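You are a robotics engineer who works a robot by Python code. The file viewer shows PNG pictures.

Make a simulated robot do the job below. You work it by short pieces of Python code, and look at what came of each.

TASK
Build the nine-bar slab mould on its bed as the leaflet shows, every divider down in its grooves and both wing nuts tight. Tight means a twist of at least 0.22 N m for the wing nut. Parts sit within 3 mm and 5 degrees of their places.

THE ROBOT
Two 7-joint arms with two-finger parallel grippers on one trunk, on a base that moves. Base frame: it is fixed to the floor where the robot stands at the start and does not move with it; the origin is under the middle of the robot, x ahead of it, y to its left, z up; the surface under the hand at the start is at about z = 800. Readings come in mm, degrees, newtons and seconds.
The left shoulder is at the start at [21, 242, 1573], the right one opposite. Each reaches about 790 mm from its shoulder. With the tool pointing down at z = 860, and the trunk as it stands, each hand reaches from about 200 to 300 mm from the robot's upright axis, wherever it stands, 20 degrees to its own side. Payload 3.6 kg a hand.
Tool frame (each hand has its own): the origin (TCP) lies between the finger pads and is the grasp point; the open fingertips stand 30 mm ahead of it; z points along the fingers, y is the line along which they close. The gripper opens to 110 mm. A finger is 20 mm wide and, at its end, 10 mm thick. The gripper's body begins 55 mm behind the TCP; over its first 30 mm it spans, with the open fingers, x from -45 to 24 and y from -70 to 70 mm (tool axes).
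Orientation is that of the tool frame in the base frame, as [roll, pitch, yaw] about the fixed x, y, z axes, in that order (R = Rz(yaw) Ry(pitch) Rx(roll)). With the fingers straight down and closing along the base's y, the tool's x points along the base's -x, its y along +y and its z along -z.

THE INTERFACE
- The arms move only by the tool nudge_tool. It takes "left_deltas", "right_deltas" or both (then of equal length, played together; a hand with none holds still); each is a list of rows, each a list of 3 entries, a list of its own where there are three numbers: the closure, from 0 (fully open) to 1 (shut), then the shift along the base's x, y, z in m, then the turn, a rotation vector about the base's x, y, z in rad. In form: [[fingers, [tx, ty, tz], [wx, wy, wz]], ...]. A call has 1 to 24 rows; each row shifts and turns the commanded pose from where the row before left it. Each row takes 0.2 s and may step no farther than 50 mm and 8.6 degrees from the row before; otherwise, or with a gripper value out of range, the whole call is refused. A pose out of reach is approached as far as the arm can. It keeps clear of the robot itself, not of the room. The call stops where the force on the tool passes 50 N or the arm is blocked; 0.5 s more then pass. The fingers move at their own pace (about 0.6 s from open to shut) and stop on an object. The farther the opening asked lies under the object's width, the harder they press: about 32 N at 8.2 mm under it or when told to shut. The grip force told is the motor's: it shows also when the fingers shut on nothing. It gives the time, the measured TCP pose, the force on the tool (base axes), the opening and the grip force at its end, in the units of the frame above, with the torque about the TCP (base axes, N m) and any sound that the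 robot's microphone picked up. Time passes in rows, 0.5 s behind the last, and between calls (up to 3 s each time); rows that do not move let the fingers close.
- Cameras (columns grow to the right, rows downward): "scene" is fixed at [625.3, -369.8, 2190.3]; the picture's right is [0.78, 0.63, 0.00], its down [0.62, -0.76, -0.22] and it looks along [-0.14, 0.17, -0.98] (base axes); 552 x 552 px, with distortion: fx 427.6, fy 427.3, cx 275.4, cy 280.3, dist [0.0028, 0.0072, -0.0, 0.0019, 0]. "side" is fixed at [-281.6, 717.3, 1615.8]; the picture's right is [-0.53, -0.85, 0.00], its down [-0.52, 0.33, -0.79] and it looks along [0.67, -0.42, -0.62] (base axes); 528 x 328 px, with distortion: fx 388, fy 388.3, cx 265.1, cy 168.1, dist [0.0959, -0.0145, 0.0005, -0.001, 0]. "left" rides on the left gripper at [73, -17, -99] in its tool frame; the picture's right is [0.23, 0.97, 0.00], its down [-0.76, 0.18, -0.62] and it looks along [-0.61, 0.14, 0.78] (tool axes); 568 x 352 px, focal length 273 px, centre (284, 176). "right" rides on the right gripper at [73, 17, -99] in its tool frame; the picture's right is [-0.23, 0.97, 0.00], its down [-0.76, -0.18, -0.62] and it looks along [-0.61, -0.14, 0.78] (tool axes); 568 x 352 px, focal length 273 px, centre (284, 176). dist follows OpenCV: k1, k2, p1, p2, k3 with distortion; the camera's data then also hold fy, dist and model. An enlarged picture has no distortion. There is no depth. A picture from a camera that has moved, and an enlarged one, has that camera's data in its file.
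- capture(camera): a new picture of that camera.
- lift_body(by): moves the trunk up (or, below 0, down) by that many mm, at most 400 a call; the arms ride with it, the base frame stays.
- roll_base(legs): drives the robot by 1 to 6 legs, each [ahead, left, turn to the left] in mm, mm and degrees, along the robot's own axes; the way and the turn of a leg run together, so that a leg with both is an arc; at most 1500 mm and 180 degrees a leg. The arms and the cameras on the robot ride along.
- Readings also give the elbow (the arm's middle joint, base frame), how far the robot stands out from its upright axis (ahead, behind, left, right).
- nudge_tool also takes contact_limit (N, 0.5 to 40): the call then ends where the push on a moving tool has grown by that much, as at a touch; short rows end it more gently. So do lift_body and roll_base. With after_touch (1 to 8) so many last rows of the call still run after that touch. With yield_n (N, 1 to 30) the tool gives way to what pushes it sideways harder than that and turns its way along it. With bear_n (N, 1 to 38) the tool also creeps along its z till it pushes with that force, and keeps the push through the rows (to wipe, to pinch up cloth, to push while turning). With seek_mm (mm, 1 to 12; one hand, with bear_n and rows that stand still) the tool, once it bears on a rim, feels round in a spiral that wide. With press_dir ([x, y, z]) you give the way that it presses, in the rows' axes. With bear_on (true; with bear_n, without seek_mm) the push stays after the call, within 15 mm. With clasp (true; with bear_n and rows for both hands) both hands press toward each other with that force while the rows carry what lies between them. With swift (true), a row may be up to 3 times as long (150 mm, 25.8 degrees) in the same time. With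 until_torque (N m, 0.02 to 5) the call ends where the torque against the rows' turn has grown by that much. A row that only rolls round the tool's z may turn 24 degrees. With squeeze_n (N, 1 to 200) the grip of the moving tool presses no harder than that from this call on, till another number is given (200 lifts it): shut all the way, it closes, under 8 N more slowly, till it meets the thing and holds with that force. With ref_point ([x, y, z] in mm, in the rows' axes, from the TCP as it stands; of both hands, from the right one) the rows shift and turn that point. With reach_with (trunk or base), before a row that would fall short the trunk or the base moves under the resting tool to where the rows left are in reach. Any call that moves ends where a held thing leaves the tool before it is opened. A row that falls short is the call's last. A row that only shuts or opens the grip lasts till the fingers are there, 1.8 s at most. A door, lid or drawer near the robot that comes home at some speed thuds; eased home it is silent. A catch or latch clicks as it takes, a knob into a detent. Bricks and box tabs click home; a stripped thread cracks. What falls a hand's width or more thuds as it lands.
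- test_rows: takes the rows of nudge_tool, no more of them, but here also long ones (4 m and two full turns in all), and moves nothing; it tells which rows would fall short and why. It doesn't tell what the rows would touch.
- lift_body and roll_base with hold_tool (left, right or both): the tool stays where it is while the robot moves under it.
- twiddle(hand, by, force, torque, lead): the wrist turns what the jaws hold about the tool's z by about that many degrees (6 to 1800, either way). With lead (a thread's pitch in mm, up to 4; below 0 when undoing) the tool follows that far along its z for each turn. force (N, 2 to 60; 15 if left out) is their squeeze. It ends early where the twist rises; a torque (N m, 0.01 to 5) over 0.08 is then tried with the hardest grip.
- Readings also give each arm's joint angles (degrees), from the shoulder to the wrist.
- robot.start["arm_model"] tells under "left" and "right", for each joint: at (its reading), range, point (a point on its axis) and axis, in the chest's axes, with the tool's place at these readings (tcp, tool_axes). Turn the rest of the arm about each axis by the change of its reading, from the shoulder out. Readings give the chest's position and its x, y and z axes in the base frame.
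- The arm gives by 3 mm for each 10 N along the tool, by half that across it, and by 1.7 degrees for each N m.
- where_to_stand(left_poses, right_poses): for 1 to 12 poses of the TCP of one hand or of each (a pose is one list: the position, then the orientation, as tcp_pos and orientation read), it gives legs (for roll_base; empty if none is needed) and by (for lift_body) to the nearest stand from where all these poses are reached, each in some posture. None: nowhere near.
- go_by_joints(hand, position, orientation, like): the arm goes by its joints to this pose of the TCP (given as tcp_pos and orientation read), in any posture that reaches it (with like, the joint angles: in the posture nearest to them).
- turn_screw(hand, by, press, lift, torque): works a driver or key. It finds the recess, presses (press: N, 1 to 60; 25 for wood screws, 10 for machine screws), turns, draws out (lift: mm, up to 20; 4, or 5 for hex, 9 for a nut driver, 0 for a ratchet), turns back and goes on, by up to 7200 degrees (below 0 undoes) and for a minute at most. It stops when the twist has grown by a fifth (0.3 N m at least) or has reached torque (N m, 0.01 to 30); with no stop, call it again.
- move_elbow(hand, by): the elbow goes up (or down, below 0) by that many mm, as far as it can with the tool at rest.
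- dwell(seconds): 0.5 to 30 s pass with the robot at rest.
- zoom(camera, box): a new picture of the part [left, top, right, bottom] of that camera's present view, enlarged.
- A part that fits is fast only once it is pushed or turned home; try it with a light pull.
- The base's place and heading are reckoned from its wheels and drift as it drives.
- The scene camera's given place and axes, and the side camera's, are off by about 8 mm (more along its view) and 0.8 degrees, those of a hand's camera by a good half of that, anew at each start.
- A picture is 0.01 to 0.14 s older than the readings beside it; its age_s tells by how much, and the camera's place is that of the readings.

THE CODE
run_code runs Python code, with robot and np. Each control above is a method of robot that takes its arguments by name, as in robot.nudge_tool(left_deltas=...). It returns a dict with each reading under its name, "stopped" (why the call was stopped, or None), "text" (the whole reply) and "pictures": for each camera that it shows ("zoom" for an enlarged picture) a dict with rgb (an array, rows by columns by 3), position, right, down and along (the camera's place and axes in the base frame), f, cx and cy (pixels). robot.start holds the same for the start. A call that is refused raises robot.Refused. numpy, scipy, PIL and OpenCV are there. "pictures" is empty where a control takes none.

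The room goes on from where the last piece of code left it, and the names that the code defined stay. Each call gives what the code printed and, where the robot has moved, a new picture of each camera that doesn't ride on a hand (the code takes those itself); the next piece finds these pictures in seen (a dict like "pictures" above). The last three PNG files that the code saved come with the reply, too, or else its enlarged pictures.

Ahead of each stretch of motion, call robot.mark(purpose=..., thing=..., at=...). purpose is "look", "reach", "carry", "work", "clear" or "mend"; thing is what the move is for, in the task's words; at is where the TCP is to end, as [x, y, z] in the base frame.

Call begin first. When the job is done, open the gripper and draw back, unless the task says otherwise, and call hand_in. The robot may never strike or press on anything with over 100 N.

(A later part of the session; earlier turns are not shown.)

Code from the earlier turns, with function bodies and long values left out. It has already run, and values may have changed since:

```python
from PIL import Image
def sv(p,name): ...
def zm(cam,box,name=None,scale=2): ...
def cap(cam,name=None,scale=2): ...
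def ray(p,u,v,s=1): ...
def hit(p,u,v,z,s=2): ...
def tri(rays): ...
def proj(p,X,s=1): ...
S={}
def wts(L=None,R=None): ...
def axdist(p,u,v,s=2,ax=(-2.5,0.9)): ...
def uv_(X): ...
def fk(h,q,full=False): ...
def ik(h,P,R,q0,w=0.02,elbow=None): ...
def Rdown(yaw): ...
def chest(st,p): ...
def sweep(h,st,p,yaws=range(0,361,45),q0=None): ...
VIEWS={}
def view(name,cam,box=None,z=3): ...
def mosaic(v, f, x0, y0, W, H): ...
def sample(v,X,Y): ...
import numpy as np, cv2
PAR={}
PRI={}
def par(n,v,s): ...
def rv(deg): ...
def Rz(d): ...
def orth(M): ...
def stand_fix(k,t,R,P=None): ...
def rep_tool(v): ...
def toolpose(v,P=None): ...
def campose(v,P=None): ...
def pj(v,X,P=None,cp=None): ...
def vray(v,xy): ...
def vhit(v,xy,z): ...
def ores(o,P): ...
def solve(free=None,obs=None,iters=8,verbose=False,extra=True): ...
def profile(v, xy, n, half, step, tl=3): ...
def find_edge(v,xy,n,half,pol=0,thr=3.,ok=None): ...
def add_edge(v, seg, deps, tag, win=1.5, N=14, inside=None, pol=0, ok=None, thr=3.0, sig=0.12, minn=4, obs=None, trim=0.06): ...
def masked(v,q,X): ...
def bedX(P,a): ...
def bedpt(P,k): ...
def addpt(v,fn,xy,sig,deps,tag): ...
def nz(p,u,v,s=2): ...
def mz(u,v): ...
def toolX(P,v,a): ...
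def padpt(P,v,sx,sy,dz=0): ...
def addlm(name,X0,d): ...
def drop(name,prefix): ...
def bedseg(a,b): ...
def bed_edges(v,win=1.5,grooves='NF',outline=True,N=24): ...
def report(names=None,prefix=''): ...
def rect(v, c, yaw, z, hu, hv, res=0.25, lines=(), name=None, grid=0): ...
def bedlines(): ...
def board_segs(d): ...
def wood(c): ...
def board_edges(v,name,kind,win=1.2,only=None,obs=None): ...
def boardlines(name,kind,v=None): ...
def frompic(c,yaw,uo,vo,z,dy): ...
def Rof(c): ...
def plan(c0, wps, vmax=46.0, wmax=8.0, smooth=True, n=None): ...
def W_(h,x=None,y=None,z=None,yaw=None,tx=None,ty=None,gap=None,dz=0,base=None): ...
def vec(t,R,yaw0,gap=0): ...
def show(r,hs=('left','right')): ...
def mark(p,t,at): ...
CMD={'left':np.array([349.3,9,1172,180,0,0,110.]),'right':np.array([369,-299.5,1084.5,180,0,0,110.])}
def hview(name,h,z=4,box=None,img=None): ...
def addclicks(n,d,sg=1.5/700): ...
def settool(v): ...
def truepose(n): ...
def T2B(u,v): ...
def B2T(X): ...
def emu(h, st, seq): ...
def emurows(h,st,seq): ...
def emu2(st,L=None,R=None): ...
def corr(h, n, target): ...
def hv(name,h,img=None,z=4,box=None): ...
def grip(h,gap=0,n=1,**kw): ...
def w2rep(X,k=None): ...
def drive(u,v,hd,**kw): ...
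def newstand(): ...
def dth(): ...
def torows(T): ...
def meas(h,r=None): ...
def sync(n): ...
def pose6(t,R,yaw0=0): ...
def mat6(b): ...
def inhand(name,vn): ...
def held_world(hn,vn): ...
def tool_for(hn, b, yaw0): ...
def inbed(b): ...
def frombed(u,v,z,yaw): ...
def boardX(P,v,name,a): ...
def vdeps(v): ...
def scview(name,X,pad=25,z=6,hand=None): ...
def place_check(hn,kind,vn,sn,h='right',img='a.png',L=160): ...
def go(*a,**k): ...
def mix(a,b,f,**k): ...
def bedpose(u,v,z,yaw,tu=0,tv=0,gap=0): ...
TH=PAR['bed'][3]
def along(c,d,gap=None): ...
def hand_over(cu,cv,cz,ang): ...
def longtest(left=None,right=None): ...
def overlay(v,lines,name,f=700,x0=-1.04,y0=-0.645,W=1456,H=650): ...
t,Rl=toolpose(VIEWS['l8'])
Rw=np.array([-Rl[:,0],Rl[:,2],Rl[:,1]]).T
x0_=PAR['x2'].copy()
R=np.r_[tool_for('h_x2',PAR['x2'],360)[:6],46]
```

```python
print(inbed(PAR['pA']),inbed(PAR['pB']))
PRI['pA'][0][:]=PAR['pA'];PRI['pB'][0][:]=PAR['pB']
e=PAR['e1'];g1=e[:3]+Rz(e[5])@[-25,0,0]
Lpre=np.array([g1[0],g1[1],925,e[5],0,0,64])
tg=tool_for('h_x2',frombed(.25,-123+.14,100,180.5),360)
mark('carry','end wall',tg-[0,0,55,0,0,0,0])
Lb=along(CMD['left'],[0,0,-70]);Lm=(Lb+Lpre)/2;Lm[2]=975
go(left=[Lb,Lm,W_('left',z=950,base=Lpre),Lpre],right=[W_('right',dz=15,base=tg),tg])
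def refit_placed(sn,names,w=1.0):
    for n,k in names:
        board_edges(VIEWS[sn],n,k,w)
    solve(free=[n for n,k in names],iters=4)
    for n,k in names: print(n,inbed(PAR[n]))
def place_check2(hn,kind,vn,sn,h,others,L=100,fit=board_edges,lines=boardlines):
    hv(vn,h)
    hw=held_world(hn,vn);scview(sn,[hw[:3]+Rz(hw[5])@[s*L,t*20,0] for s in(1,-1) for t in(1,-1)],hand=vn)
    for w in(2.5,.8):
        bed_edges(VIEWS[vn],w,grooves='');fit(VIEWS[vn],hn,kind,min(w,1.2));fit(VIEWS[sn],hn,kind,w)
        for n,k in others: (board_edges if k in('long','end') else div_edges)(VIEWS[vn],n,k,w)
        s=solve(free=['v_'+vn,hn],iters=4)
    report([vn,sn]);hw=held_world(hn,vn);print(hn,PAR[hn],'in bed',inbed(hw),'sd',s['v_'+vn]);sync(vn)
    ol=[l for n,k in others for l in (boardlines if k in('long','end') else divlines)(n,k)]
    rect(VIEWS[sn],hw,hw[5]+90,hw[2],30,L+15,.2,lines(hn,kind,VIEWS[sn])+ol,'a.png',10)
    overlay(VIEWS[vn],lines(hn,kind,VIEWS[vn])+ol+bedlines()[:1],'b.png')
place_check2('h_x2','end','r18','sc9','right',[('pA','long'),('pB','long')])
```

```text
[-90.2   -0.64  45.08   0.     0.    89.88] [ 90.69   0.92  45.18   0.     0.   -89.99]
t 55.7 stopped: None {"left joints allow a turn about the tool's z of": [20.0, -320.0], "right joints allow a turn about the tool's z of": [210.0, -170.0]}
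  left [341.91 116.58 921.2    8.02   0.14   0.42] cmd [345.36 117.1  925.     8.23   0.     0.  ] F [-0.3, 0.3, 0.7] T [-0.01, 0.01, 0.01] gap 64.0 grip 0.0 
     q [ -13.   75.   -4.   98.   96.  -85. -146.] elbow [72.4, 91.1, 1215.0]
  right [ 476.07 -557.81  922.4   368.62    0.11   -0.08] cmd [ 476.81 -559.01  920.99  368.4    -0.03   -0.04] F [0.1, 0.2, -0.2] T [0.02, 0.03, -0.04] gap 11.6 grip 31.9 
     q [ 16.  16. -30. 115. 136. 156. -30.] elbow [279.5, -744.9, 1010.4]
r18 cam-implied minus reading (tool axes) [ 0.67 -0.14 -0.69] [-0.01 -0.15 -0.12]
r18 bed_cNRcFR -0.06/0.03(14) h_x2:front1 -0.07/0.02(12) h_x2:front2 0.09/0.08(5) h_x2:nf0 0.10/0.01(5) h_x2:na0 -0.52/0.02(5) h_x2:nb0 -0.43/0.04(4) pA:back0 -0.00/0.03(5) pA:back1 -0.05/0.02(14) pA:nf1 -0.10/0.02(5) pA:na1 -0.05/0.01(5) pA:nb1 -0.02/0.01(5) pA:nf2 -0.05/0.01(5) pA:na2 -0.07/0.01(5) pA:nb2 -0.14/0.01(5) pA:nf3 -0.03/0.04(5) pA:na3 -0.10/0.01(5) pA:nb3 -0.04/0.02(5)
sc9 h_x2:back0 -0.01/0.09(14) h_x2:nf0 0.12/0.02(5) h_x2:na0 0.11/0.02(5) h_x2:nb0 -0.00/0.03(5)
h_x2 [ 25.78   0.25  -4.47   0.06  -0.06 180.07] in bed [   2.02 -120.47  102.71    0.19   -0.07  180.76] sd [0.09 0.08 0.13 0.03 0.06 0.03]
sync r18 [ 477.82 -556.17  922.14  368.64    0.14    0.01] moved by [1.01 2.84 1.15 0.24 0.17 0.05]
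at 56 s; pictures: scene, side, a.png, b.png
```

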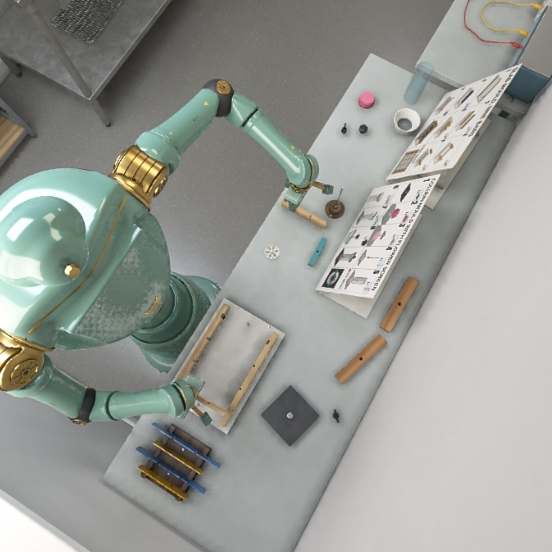

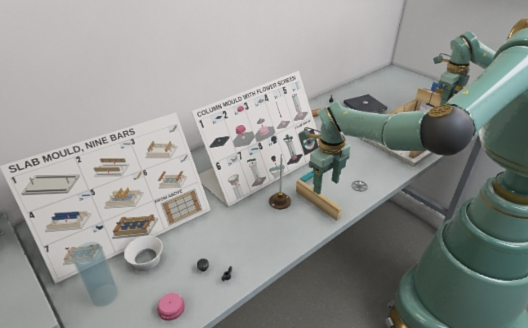

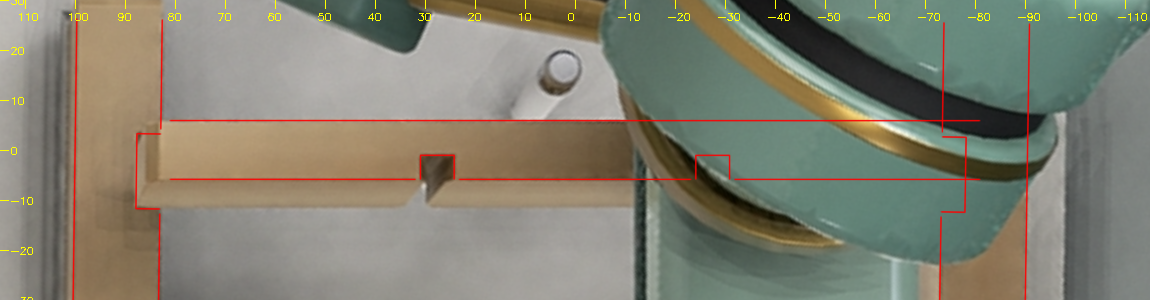

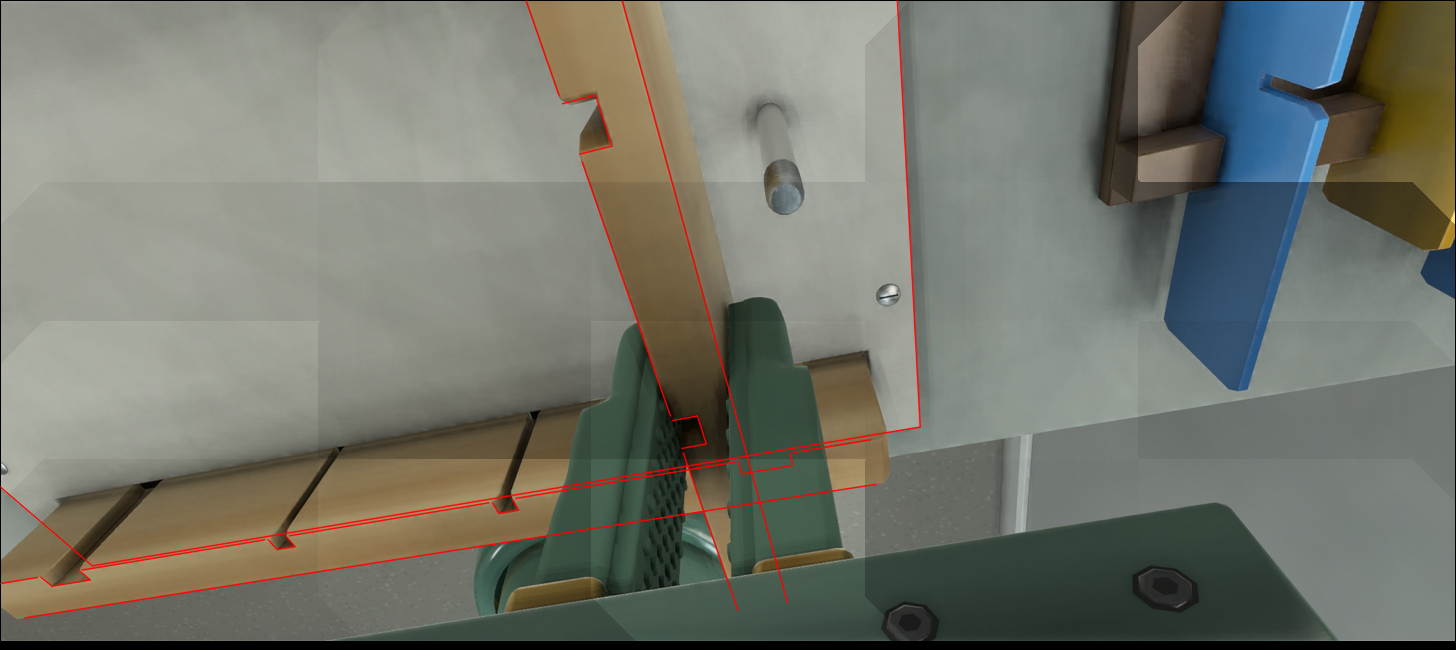

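```python
v=hv('l9','left');PRI['v_l9'][1][:3]=2
for w in(4,2,.8):
    board_edges(v,'e1','end',w);solve(free=['v_l9'],iters=4)
report(['l9']);print(PAR['v_l9']);sync('l9');overlay(v,boardlines('e1','end'),'c.png');print(inhand('e1','l9'))
```

```text
l9 cam-implied minus reading (tool axes) [ 0.05 -0.31  0.59] [-0.11 -0.02 -0.01]
l9 e1:front0 -0.06/0.01(14) e1:front1 -0.04/0.01(14) e1:nf0 0.09/0.00(5) e1:na0 0.07/0.02(5) e1:nb0 0.10/0.01(5) e1:nf1 0.14/0.01(4) e1:na1 0.03/0.04(5)
[ 0.35  3.85 -0.79  0.01 -0.01 -0.07]
sync l9 [342.43 119.4  920.12   7.96   0.09   0.42] moved by [-2.93  2.3  -4.88 -0.27  0.09  0.42]
[ 28.12  -2.76 -77.29  -0.15  -0.4    0.27]
at 56 s; pictures: c.png
```

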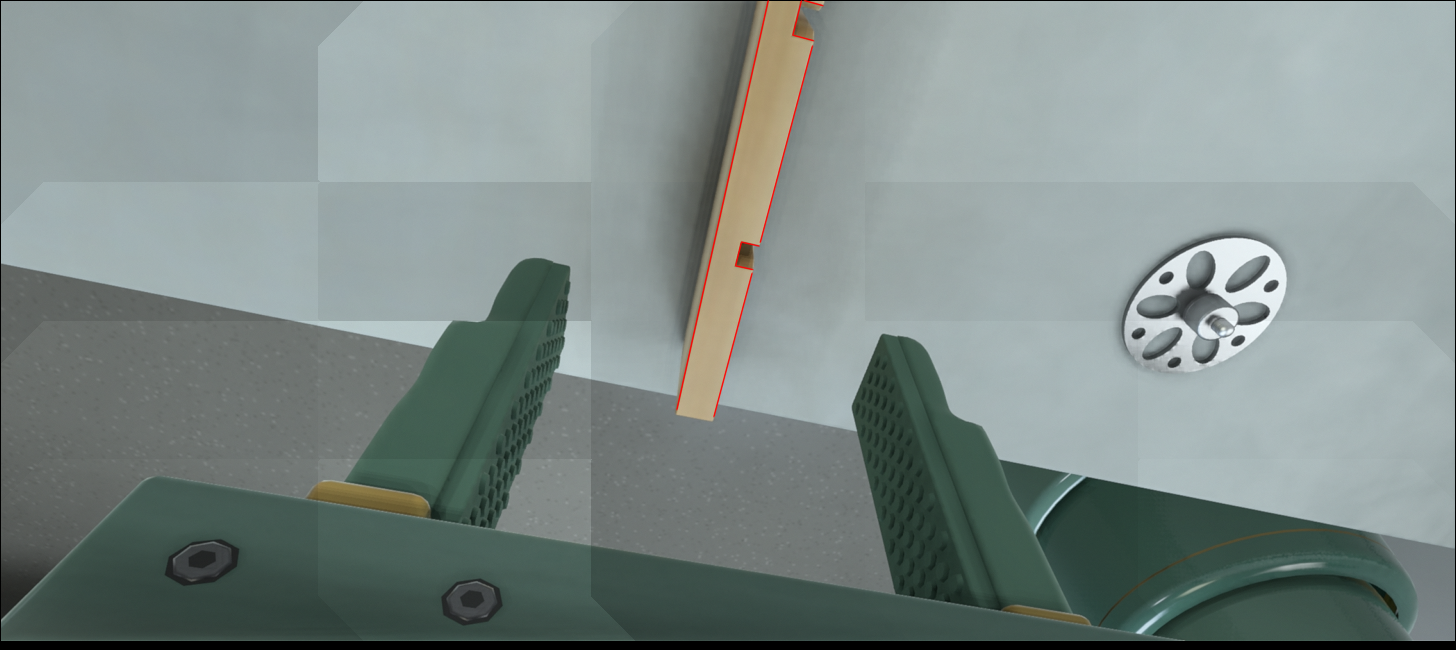

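```python
Lg=np.array([g1[0],g1[1],e[2]+5,e[5],0,0,64])
tg=tool_for('h_x2',frombed(.25,-123+.14,93.5,180.5),360)
mark('reach','second end wall',Lg)
go(left=[W_('left',z=895,base=Lg),Lg],right=[tg],vmax=18)
v=hv('l10','left');PRI['v_l10'][1][:3]=2;PAR['v_l10'][:]=PAR['v_l9']
for w in(4,2,.8):
    board_edges(v,'e1','end',w);solve(free=['v_l10'],iters=4)
report(['l10']);print(PAR['v_l10']);sync('l10');overlay(v,boardlines('e1','end'),'c.png');print(inhand('e1','l10'))
place_check2('h_x2','end','r19','sc10','right',[('pA','long'),('pB','long')])
```

```text
t 57.5 stopped: None {"left joints allow a turn about the tool's z of": [20.0, -360.0], "right joints allow a turn about the tool's z of": [220.0, -170.0]}
  left [345.41 115.87 851.9    8.02   0.28   0.14] cmd [345.36 117.1  847.62   8.23   0.     0.  ] F [0.2, 0.2, -0.1] T [-0.01, -0.01, -0.02] gap 64.0 grip 0.1 
     q [  -4.   63.  -13.   88.   86.  -83. -152.] elbow [81.5, 67.2, 1151.0]
  right [ 475.17 -559.21  913.2   368.62   -0.28   -0.14] cmd [ 476.38 -558.65  912.96  368.38   -0.07    0.05] F [-0.5, 0.4, 0.8] T [0.01, -0.01, 0.01] gap 11.6 grip 31.9 
     q [ 14.  16. -29. 114. 135. 154. -30.] elbow [269.8, -743.8, 1006.5]
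l10 cam-implied minus reading (tool axes) [1.95 0.1  0.18] [ 0.04  0.08 -0.07]
l10 e1:front0 -0.05/0.01(10) e1:front1 -0.03/0.01(14) e1:nf0 0.10/0.03(5) e1:na0 0.12/0.03(5) e1:nb0 0.17/0.03(5) e1:nf1 0.11/0.01(5) e1:na1 0.10/0.12(4) e1:nb1 0.05/0.03(5)
[-0.24  2.88 -1.05  0.   -0.01 -0.05]
sync l10 [346.31 117.65 850.76   8.     0.31   0.1 ] moved by [ 0.95  0.55  3.14 -0.23  0.31  0.1 ]
[23.99 -0.36 -8.11 -0.32 -0.05  0.23]
r19 cam-implied minus reading (tool axes) [ 1.    2.03 -0.69] [ 0.08  0.24 -0.16]
r19 bed_cNRcFR -0.02/0.04(14) h_x2:front1 -0.06/0.02(12) h_x2:nf0 0.10/0.01(5) h_x2:na0 -0.51/0.01(4) h_x2:nb0 -0.49/0.00(3) pA:back0 -0.02/0.03(7) pA:back1 -0.03/0.03(12) pA:nb0 -0.39/0.15(5) pA:nf1 -0.11/0.01(5) pA:na1 -0.09/0.01(5) pA:nb1 0.03/0.03(5) pA:nf2 -0.04/0.01(5) pA:na2 -0.10/0.02(5) pA:nb2 -0.12/0.01(5) pA:nf3 -0.04/0.04(5) pA:na3 -0.11/0.01(5) pA:nb3 -0.06/0.02(4)
sc10 h_x2:back0 -0.06/0.08(14) h_x2:nf0 0.13/0.03(5) h_x2:na0 0.08/0.04(5) h_x2:nb0 -0.04/0.00(5)
h_x2 [ 25.8    0.21  -4.28   0.08  -0.07 180.06] in bed [   0.29 -123.4    94.27   -0.16   -0.28  180.76] sd [0.09 0.06 0.13 0.03 0.06 0.03]
sync r19 [ 476.47 -559.25  913.43  368.64   -0.21   -0.24] moved by [ 0.09 -0.59  0.46  0.26 -0.14 -0.3 ]
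at 57 s; pictures: scene, side, c.png, a.png, b.png
```

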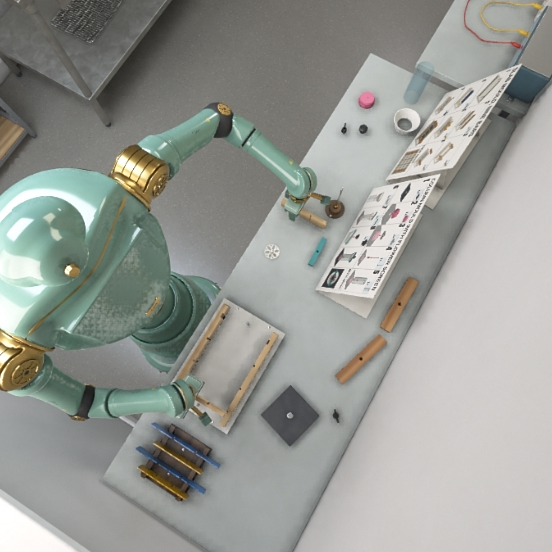

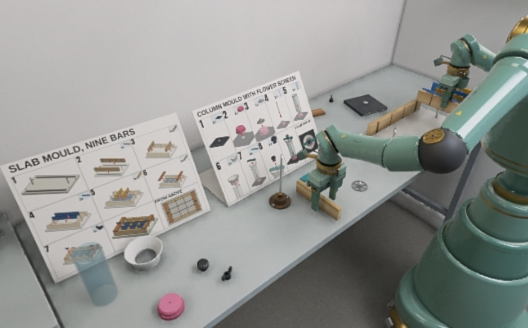

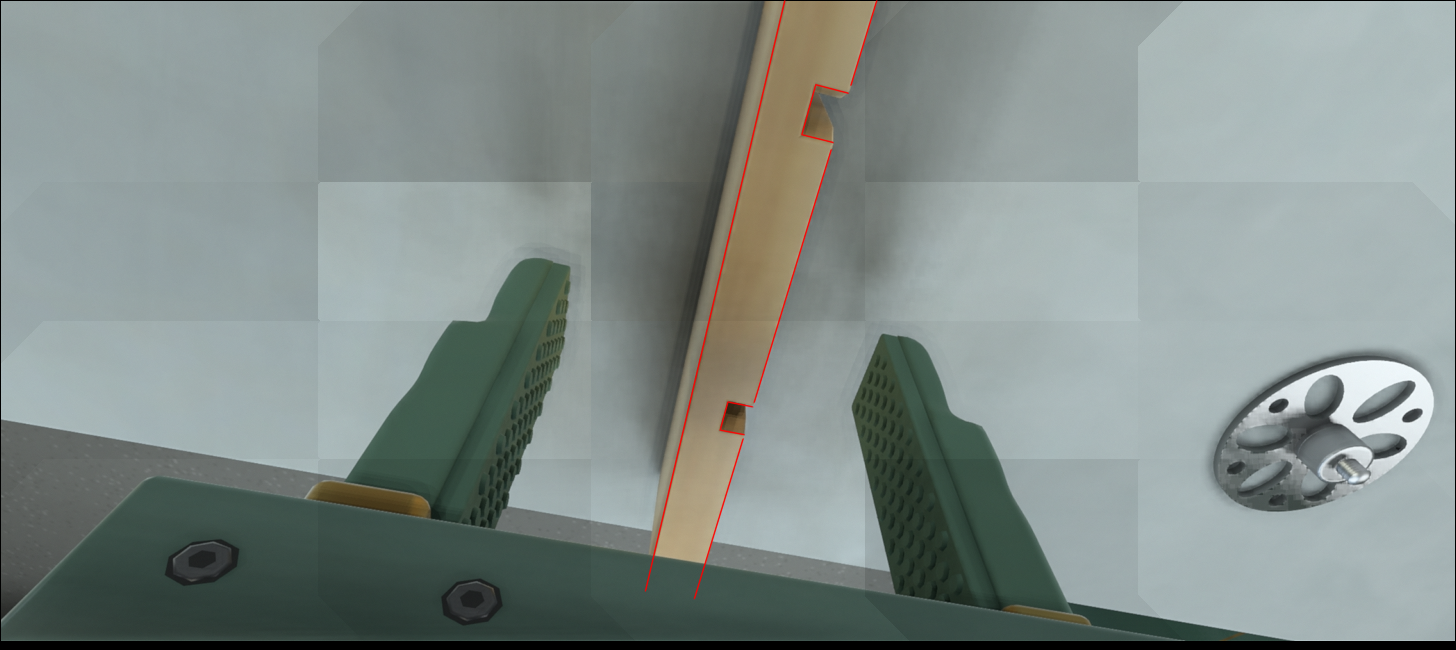

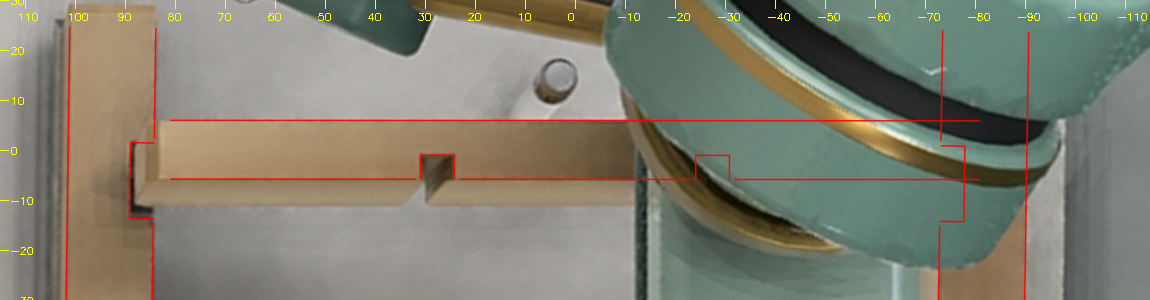

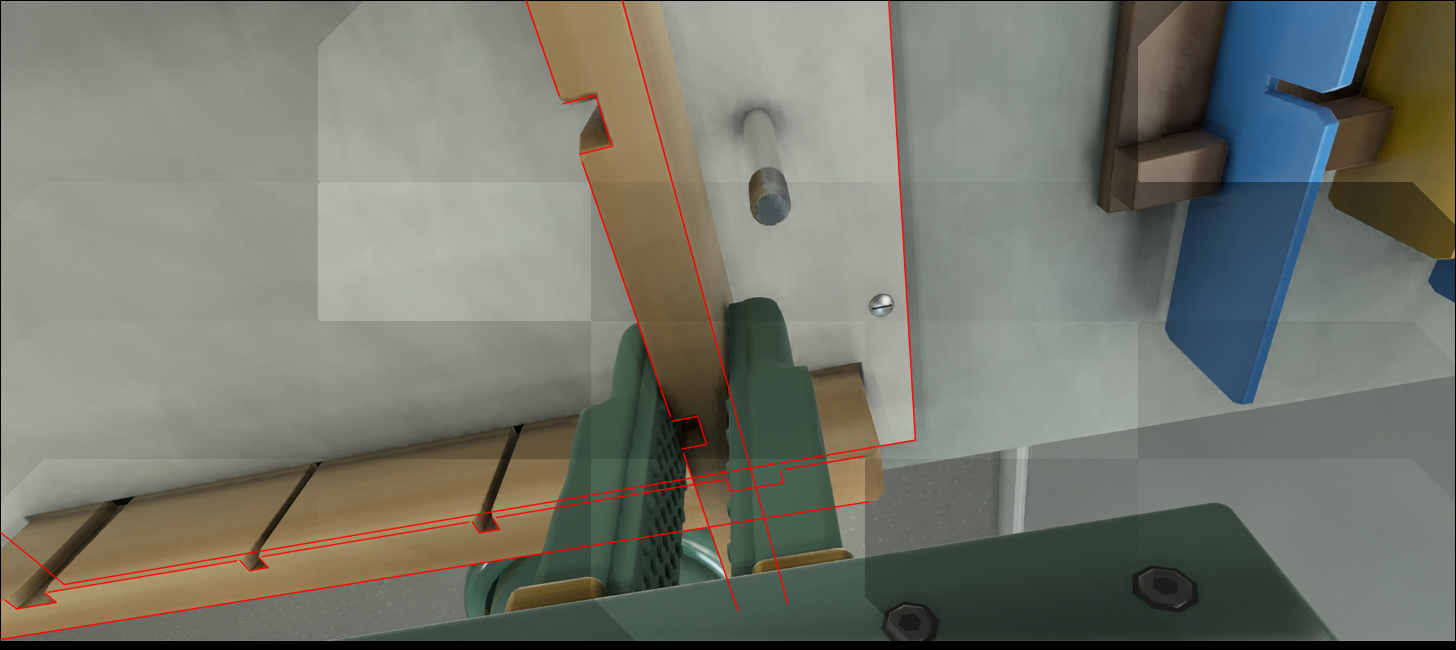

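```python
tg=tool_for('h_x2',frombed(.25,-123+.05,90,180.55),360)
mark('carry','end wall',tg-[0,0,45,0,0,0,0])
r=go(right=[tg,W_('right',dz=-49,base=tg)],vmax=4.5,smooth=False,contact_limit=8)
place_check2('h_x2','end','r20','sc11','right',[('pA','long')])
```

```text
t 60.8 stopped: stopped in row 12 (right hand): the force on the tool changed by as much as was asked; the commanded pose now lies on the row's line, as far along as the tool got {"right joints allow a turn about the tool's z of": [40.0, -170.0], 'stopped in row 12 (right hand)': "the force on the tool changed by as much as was asked; the commanded pose now lies on the row's line, as far along as the tool got"}
  right [ 475.87 -559.91  864.1   368.32   -0.01    0.1 ] cmd [ 476.37 -558.73  860.28  368.43   -0.08    0.06] F [0.8, 0.7, 1.4] T [0.03, 0.0, 0.03] gap 11.6 grip 31.9 
     q [  8.   7. -21. 107. 136. 138. -30.] elbow [235.2, -705.8, 992.1]
r20 cam-implied minus reading (tool axes) [-0.25 -0.27 -0.8 ] [-0.08 -0.08 -0.03]
r20 bed_cNRcFR -0.01/0.04(15) h_x2:front1 -0.08/0.01(12) h_x2:nf0 0.21/0.07(4) h_x2:na0 -0.13/0.46(3) h_x2:nb0 -0.12/0.02(5)
sc11 h_x2:back0 0.08/0.07(14) h_x2:nf0 0.12/0.06(5) h_x2:na0 0.06/0.01(5) h_x2:nb0 0.02/0.02(5)
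h_x2 [ 25.82   0.21  -4.31   0.11  -0.06 180.05] in bed [   0.99 -122.86   44.74    0.08    0.07  180.42] sd [0.11 0.15 0.69 0.06 0.07 0.05]
sync r20 [ 477.07 -558.49  864.08  368.31   -0.05    0.13] moved by [ 1.2   1.42 -0.02 -0.01 -0.03  0.03]
at 61 s; pictures: scene, side, a.png, b.png
```

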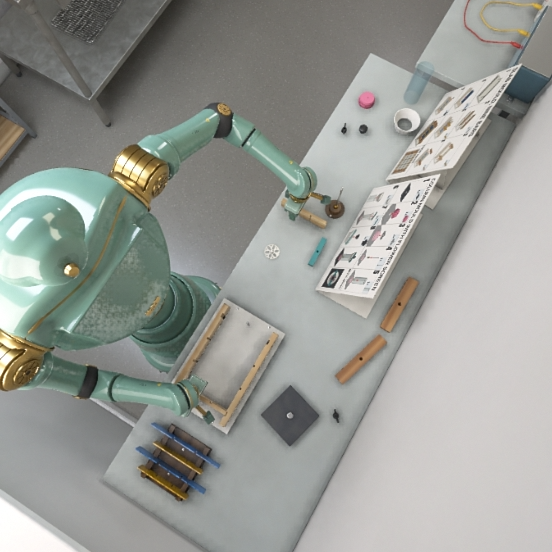

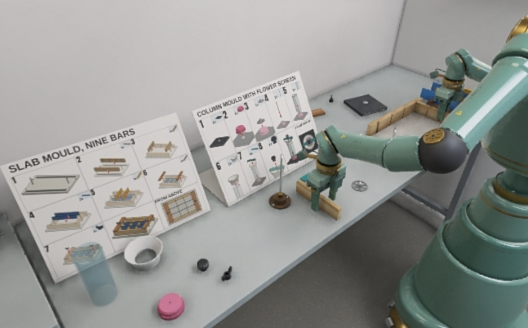

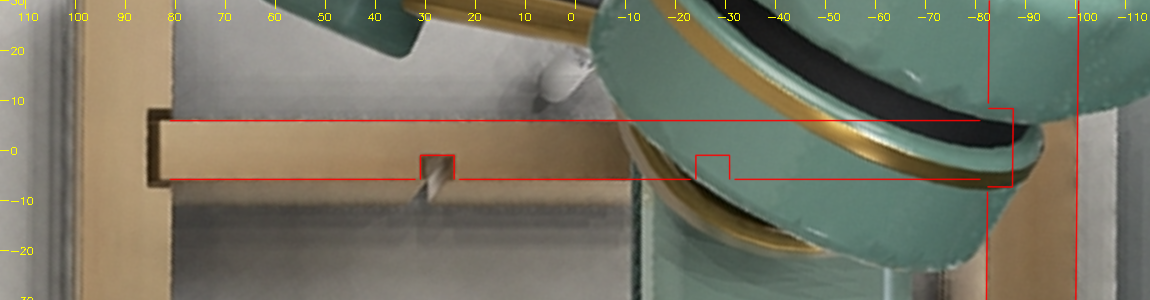

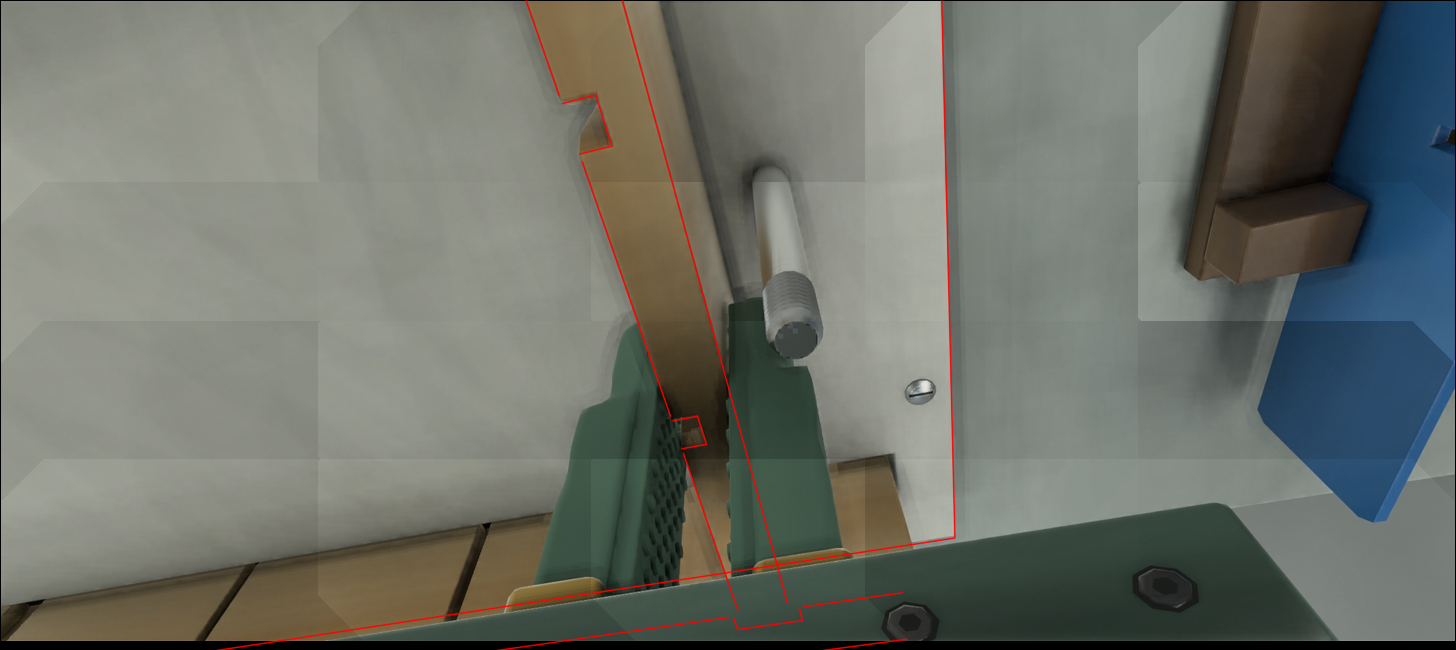

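```python
hw=held_world('h_x2','r20');par('pR',np.r_[hw[:2],PAR['bed'][2]+45,0,0,hw[5]],np.array([1,1,.5,1e-6,1e-6,.3]))
# far top corner of dividers: triangulate
for nm,uv9,uvs in[('b1',(947,250),(935,634)),('y1',(1091,336),(761,692)),('b2',(1275,183),(787,887)),('y2',(1399,281),(608,948))]:
    print(nm,tri([vray(VIEWS['r9'],mz(*uv9)),vray(VIEWS['sc0'],nz(S['rack'],*uvs))]))
rc=T2B(445,-826)
rect(VIEWS['sc0'],rc,TH+90,850,85,135,.2,(),'a.png',10);rect(VIEWS['r9'],rc,TH+90,850,85,135,.2,(),'b.png',10);
```

```text
b1 (array([ 665.47, -675.6 ,  851.7 ]), [0.0, 0.0])
y1 (array([ 635.93, -719.52,  851.24]), [0.1, 0.1])
b2 (array([ 676.04, -754.51,  851.43]), [0.1, 0.1])
y2 (array([ 646.12, -799.1 ,  851.01]), [0.2, 0.2])
at 61 s; pictures: a.png, b.png
```

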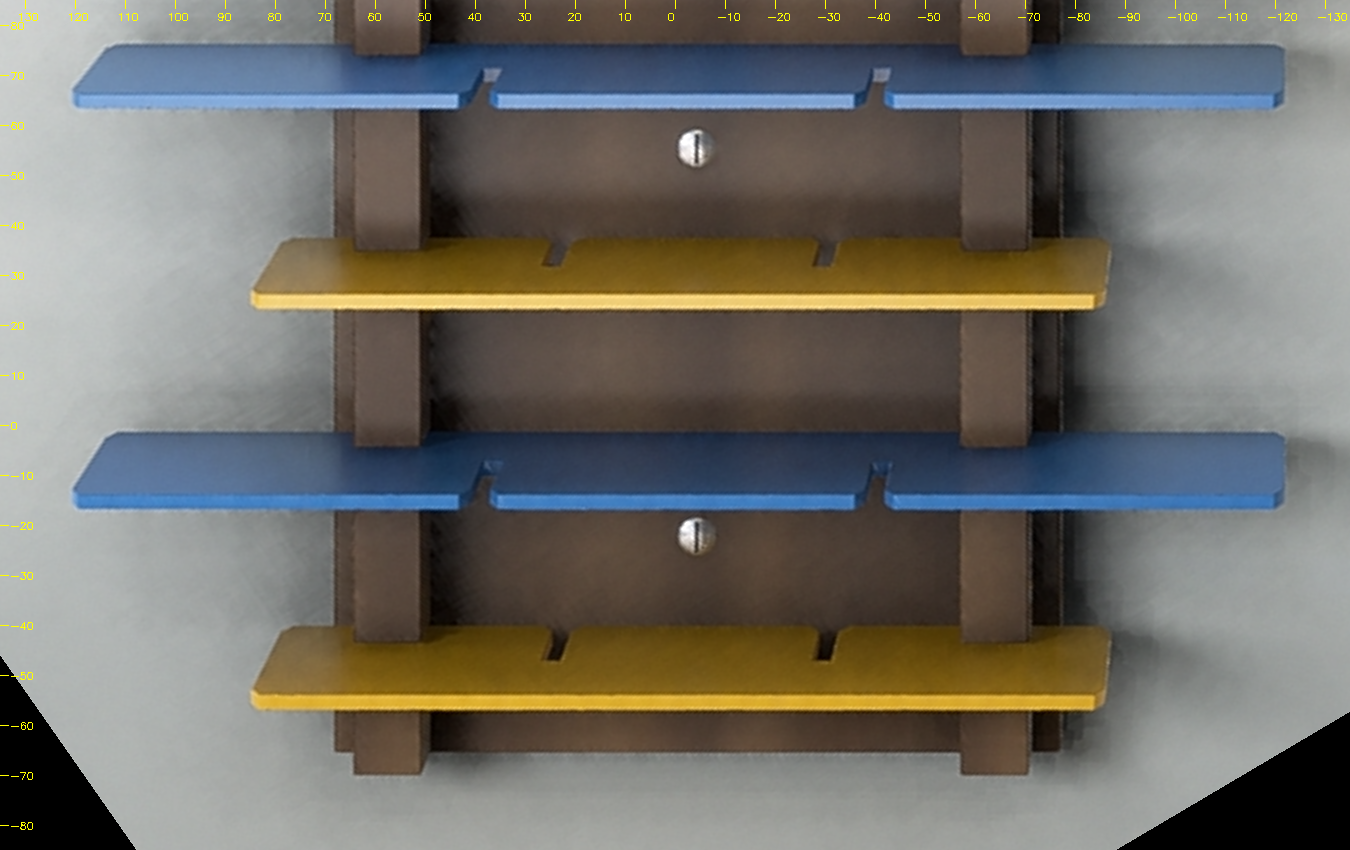

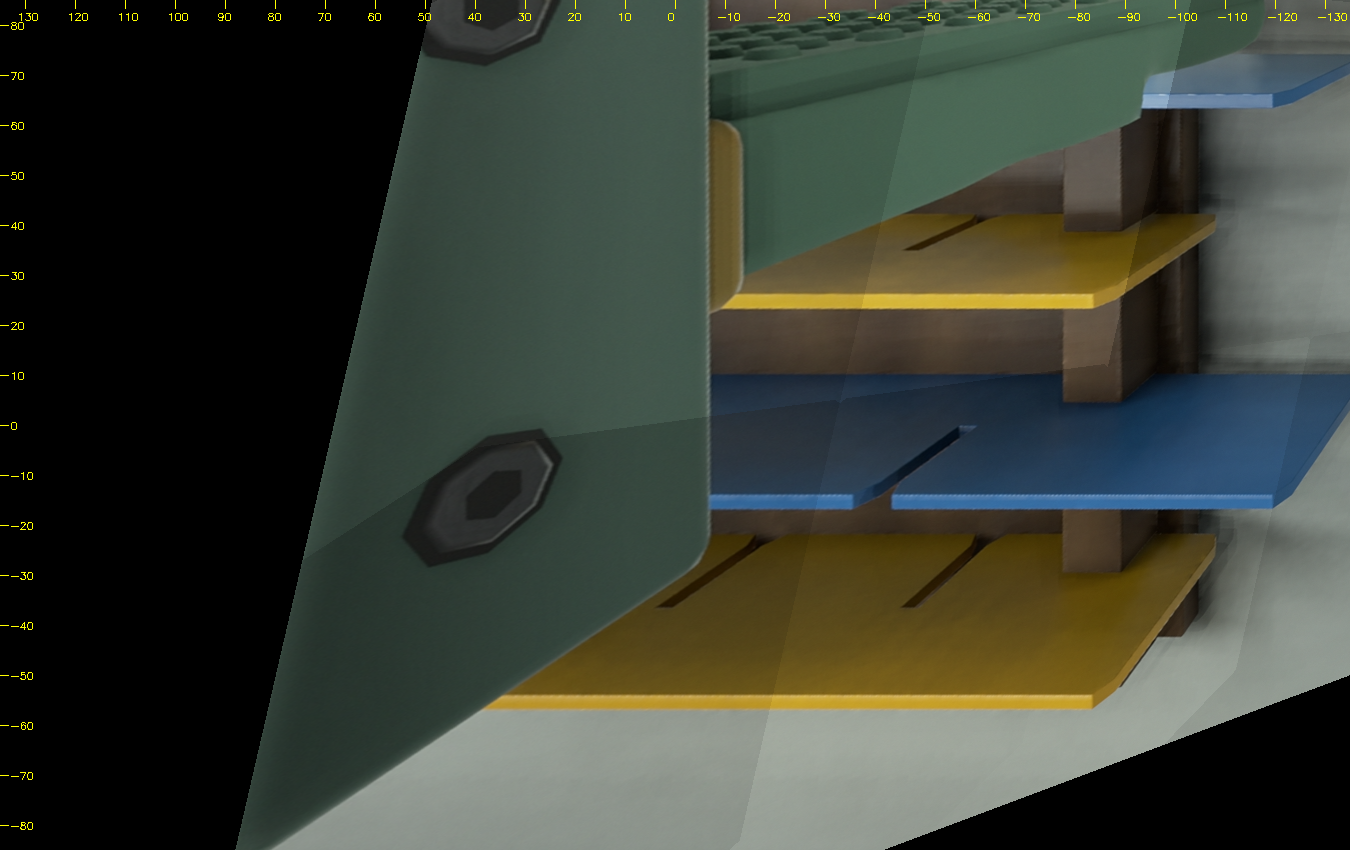

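```python
par('blue',[119.5,1.5,39.5,3.4],.3);par('yel',[83.6,1.5,0,0],.3)
def div_segs(d):
    L,t,n,w=d;segs={}
    xs=[(-L,-n-w),(-n+w,n-w),(n+w,L)] if n>10 else [(-L,-28),(-28,28),(28,L)]
    for i,(a,b) in enumerate(xs):
        segs['p%d'%i]=([a+1,t,0],[b-1,t,0],[0,-1,0]);segs['m%d'%i]=([a+1,-t,0],[b-1,-t,0],[0,1,0])
        if n>10 or i==0: segs['ea%d'%i]=([a,-t,0],[a,t,0],[1,0,0])
        if n>10 or i==2: segs['eb%d'%i]=([b,-t,0],[b,t,0],[-1,0,0])
    return segs
COL={'blue':lambda c:c[2]>c[0]*1.25 and c[2]>c[1]*1.1 and c[2]>50,'yel':lambda c:c[0]>c[2]*1.75 and c[0]>60 and c[1]>c[2]*1.5}
def div_edges(v,name,kind,win=1.2,obs=None):
    if obs is None: drop(v['name'],name+':')
    cnt={};col=COL[kind];o=boardX(PAR,v,name,[0,0,0])[0]
    for k,(a,b,ins) in div_segs(PAR[kind]).items():
        ins=boardX(PAR,v,name,ins)[0]-o;short=k[0]=='e'
        seg=lambda P,v,k=k:boardX(P,v,name,div_segs(P[kind])[k][:2])
        d=campose(v)[0]-seg(PAR,v).mean(0);up=boardX(PAR,v,name,[0,0,1])[0]-o
        hidden=d@ins>(0.55*(d@up) if short else 0)
        if hidden: ok=lambda a,b: col(a) and not col(b);pol=0
        else: ok=lambda a,b: col(a) and (col(b) or short);pol=-1
        cnt[k]=add_edge(v,seg,[name,kind],name+':'+k,win if hidden else min(win,1.2),4 if short else 12,ins,ok=ok,pol=pol,thr=2.0,trim=.35 if short else .03,sig=.2 if short else .12,minn=3 if short else 4,obs=obs)
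    return cnt
def divlines(name,kind,v=None): return [boardX(PAR,v,name,s[:2]) for s in div_segs(PAR[kind]).values()]
DIV={'b1':('blue',65),'y1':('yel',25),'b2':('blue',-15),'y2':('yel',-55.2)}
for n,(k,dv) in DIV.items(): par(n,list(T2B(445-.15,-826+dv))+[850,0,0,TH],np.array([2,2,2,1e-6,1e-6,.5]))
for w in(1.2,.7):
    for n,(k,dv) in DIV.items():
        for vn in('sc0','r9','r10','r18','r19','r0'): div_edges(VIEWS[vn],n,k,w)
    solve(free=list(DIV)+['blue','yel'],iters=4)
for n in list(DIV)+['blue','yel']: print(n,PAR[n])
report(['sc0','r9','r18'],'b1');report(['sc0','r9'],'y1')
mark('reach','second end wall',CMD['left'])
r=robot.nudge_tool(left_deltas=[[1,[0,0,0],[0,0,0]]],right_deltas=[[1-34/110,[0,0,0],[0,0,0]]]);CMD['left'][6]=0;CMD['right'][6]=34;show(r)
v=hv('l11','left');PAR['v_l11'][:]=PAR['v_l10']
par('h_e1',inhand('e1','l10'),np.array([.7,1,.7,.3,.15,.3]));PRI['h_e1'][0][5]=0
for w in(2,.8): board_edges(v,'h_e1','end',w);solve(free=['h_e1'],iters=4)
print(PAR['h_e1']);report(['l11']);overlay(v,boardlines('h_e1','end',v),'a.png')
```

```text
b1 [ 546.1  -692.35  850.27    0.      0.      7.91]
y1 [ 551.7  -731.96  850.46    0.      0.      7.96]
b2 [ 557.1  -771.73  850.32    0.      0.      7.99]
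y2 [ 562.64 -811.38  850.24    0.      0.      8.02]
blue [119.48   1.44  39.61   3.74]
yel [83.59  1.49  0.    0.  ]
sc0 b1:p0 0.28/0.11(12) b1:m0 -0.08/0.05(12) b1:eb0 0.12/0.01(4) b1:p1 0.10/0.02(12) b1:m1 -0.06/0.02(12) b1:ea1 0.21/0.00(4) b1:eb1 0.23/0.01(4) b1:p2 0.12/0.07(12) b1:m2 -0.02/0.04(12) b1:ea2 0.14/0.00(4) b1:eb2 0.04/0.01(4)
r9 b1:p2 0.00/0.06(4) b1:m2 0.13/0.07(4) b1:eb2 0.01/0.00(4)
r18 b1:p0 0.02/0.02(12) b1:m0 0.10/0.04(12) b1:ea0 0.02/0.00(4) b1:eb0 0.07/0.00(4) b1:ea1 -0.11/0.05(4)
sc0 y1:p0 0.06/0.01(9) y1:m0 -0.02/0.04(12) y1:p1 0.09/0.02(12) y1:m1 -0.06/0.02(12) y1:p2 0.13/0.02(12) y1:m2 -0.11/0.03(12) y1:eb2 0.15/0.01(4)
r9 y1:m1 0.10/0.00(4) y1:p2 -0.07/0.02(12) y1:m2 0.10/0.01(12) y1:eb2 -0.10/0.02(4)
t 61.6 stopped: None {"left joints allow a turn about the tool's z of": [20.0, -360.0], "right joints allow a turn about the tool's z of": [40.0, -170.0]}
  left [345.01 116.57 851.4    8.02   0.28   0.14] cmd [346.31 117.65 850.76   8.     0.31   0.1 ] F [-0.4, -0.8, 1.8] T [-0.05, -0.05, -0.04] gap 11.2 grip 32.2 
     q [  -4.   63.  -13.   88.   86.  -83. -152.] elbow [81.6, 67.6, 1154.3]
  right [ 475.07 -558.91  863.6   368.32   -0.01    0.1 ] cmd [ 477.07 -558.49  864.08  368.31   -0.05    0.13] F [-0.9, 0.5, -0.3] T [-0.04, 0.03, 0.03] gap 34.5 grip 0.1 
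     q [  8.   7. -21. 107. 136. 138. -30.] elbow [233.5, -707.3, 994.3]
l11 cam-implied minus reading (tool axes) [ 0.25  0.74 -0.69] [ 0.02  0.04 -0.01]
[23.89  0.02 -8.42 -0.33 -0.08 -0.16]
l11 h_e1:front0 0.02/0.02(8) h_e1:front1 -0.04/0.01(11) h_e1:nb0 0.03/0.00(3) h_e1:nf1 0.07/0.01(5) h_e1:na1 0.03/0.02(4) h_e1:nb1 0.00/0.03(5)
at 62 s; pictures: scene, side, a.png
```

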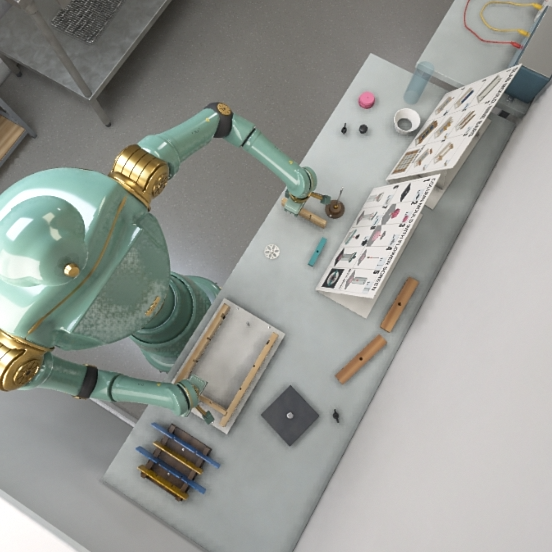

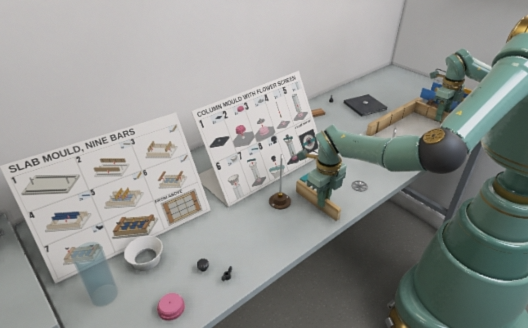

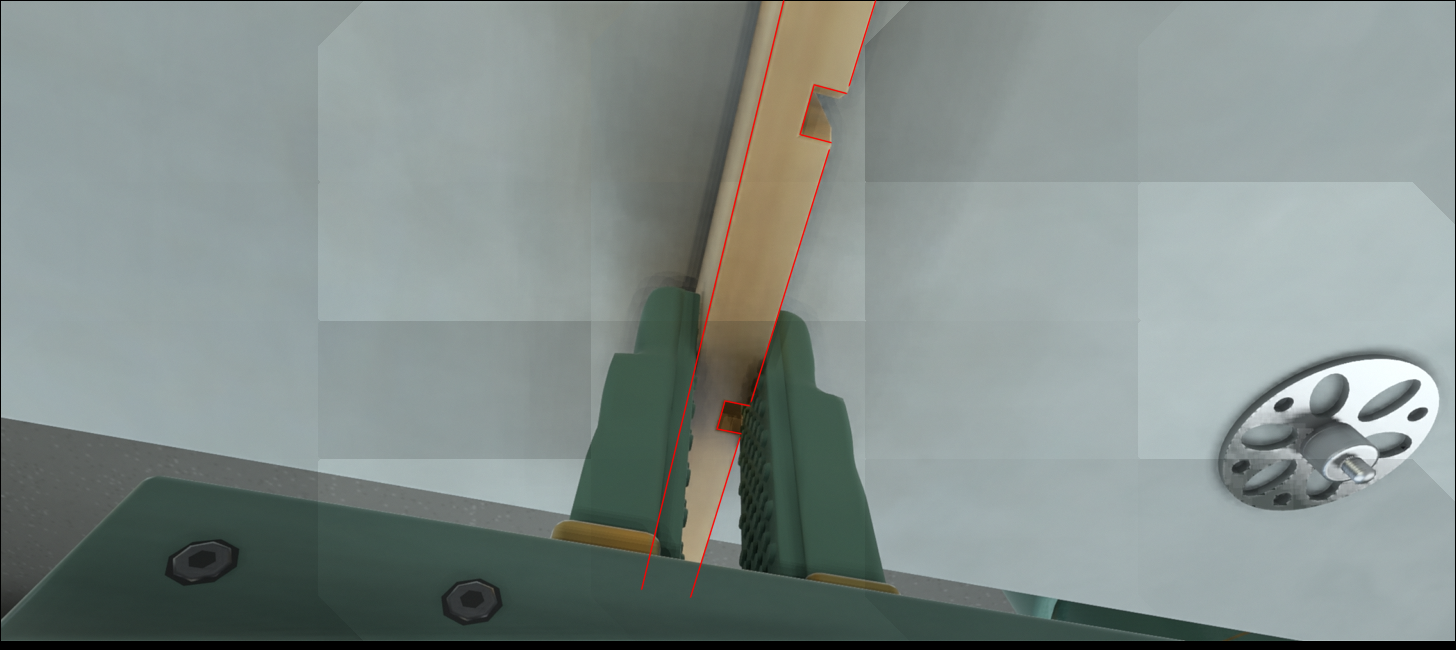

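```python
PRI['h_e1'][0][3]=0;PAR['h_e1'][3]=0;PRI['h_e1'][1][3]=.1
tg=tool_for('h_e1',frombed(.25,123+.14,100,.5),8)
b=PAR['b1'];pre=np.array([b[0],b[1],912,360+b[5],0,0,38])
mark('carry','second end wall',tg-[0,0,55,0,0,0,0])
go(left=[W_('left',z=955),W_('left',z=955,base=tg),tg],right=[W_('right',z=930),W_('right',z=930,base=pre),pre],vmax=42)
PRI['v_l11'][0][:]=PAR['v_l10']
def place_check2(hn,kind,vn,sn,h,others,L=100,fit=board_edges,lines=boardlines,w0=(3.5,2,.8),img=True):
    hv(vn,h);PRI['v_'+vn][1][:3]=1.5
    hw=held_world(hn,vn);scview(sn,[hw[:3]+Rz(hw[5])@[s*L,t*20,0] for s in(1,-1) for t in(1,-1)],hand=vn)
    for w in w0:
        bed_edges(VIEWS[vn],w,grooves='');fit(VIEWS[vn],hn,kind,min(w,1.2));fit(VIEWS[sn],hn,kind,w)
        for n,k in others: (board_edges if k in('long','end') else div_edges)(VIEWS[vn],n,k,w)
        s=solve(free=['v_'+vn,hn],iters=4)
    report([vn,sn]);hw=held_world(hn,vn);print(hn,PAR[hn],'in bed',inbed(hw),'sd',s['v_'+vn]);sync(vn)
    ol=[l for n,k in others for l in (boardlines if k in('long','end') else divlines)(n,k)]
    if img:
        rect(VIEWS[sn],hw,hw[5]+90,hw[2],30,L+15,.2,lines(hn,kind,VIEWS[sn])+ol,'a.png',10)
        overlay(VIEWS[vn],lines(hn,kind,VIEWS[vn])+ol+bedlines()[:1],'b.png')
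place_check2('h_e1','end','l12','sc12','left',[('pA','long'),('pB','long'),('pR','end')])
```

```text
t 65.3 stopped: None {"left joints allow a turn about the tool's z of": [100.0, -230.0], "right joints allow a turn about the tool's z of": [140.0, -140.0]}
  left [ 441.91 -318.56  923.      8.52   -0.34    0.25] cmd [ 444.24 -314.6   923.42    8.6    -0.01    0.08] F [0.3, 0.5, -0.7] T [0.0, 0.02, -0.05] gap 11.2 grip 32.3 
     q [  36.   21.  -59.  109.   90. -134.  -65.] elbow [268.2, -96.0, 1057.6]
  right [ 543.58 -694.01  913.1   367.92   -0.31    0.06] cmd [ 546.1  -692.35  912.    367.91    0.      0.  ] F [0.1, -0.4, -0.2] T [0.04, 0.02, 0.06] gap 37.9 grip 0.1 
     q [ 15.  21.  -7. 104. 145. 146. -46.] elbow [278.2, -784.1, 1021.6]
l12 cam-implied minus reading (tool axes) [ 0.3   0.27 -0.21] [ 0.2   0.08 -0.06]
l12 h_e1:front0 -0.01/0.02(6) h_e1:front1 -0.01/0.02(11) h_e1:nf1 0.12/0.01(5) h_e1:na1 0.00/0.03(4) pA:back0 0.08/0.02(14) pA:back1 0.11/0.05(6) pA:nf0 0.10/0.01(5) pA:na0 -0.26/0.03(5) pA:nb0 0.14/0.02(5) pA:nf1 0.10/0.01(5) pA:na1 0.53/0.02(5) pA:nb1 -0.60/0.01(5) pA:nf2 0.19/0.06(5) pA:na2 -0.24/0.05(3) pA:na3 -0.11/0.08(5)
h_e1 [23.89  0.05 -8.38 -0.   -0.09 -0.11] in bed [ -3.4  118.34  95.55  -0.29   0.19   0.54] sd [0.22 0.12 0.24 0.05 0.07 0.05]
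sync l12 [ 441.32 -319.84  919.01    8.6    -0.32    0.23] moved by [-2.93 -5.24 -4.41 -0.01 -0.31  0.16]
at 65 s; pictures: scene, side, a.png, b.png
```

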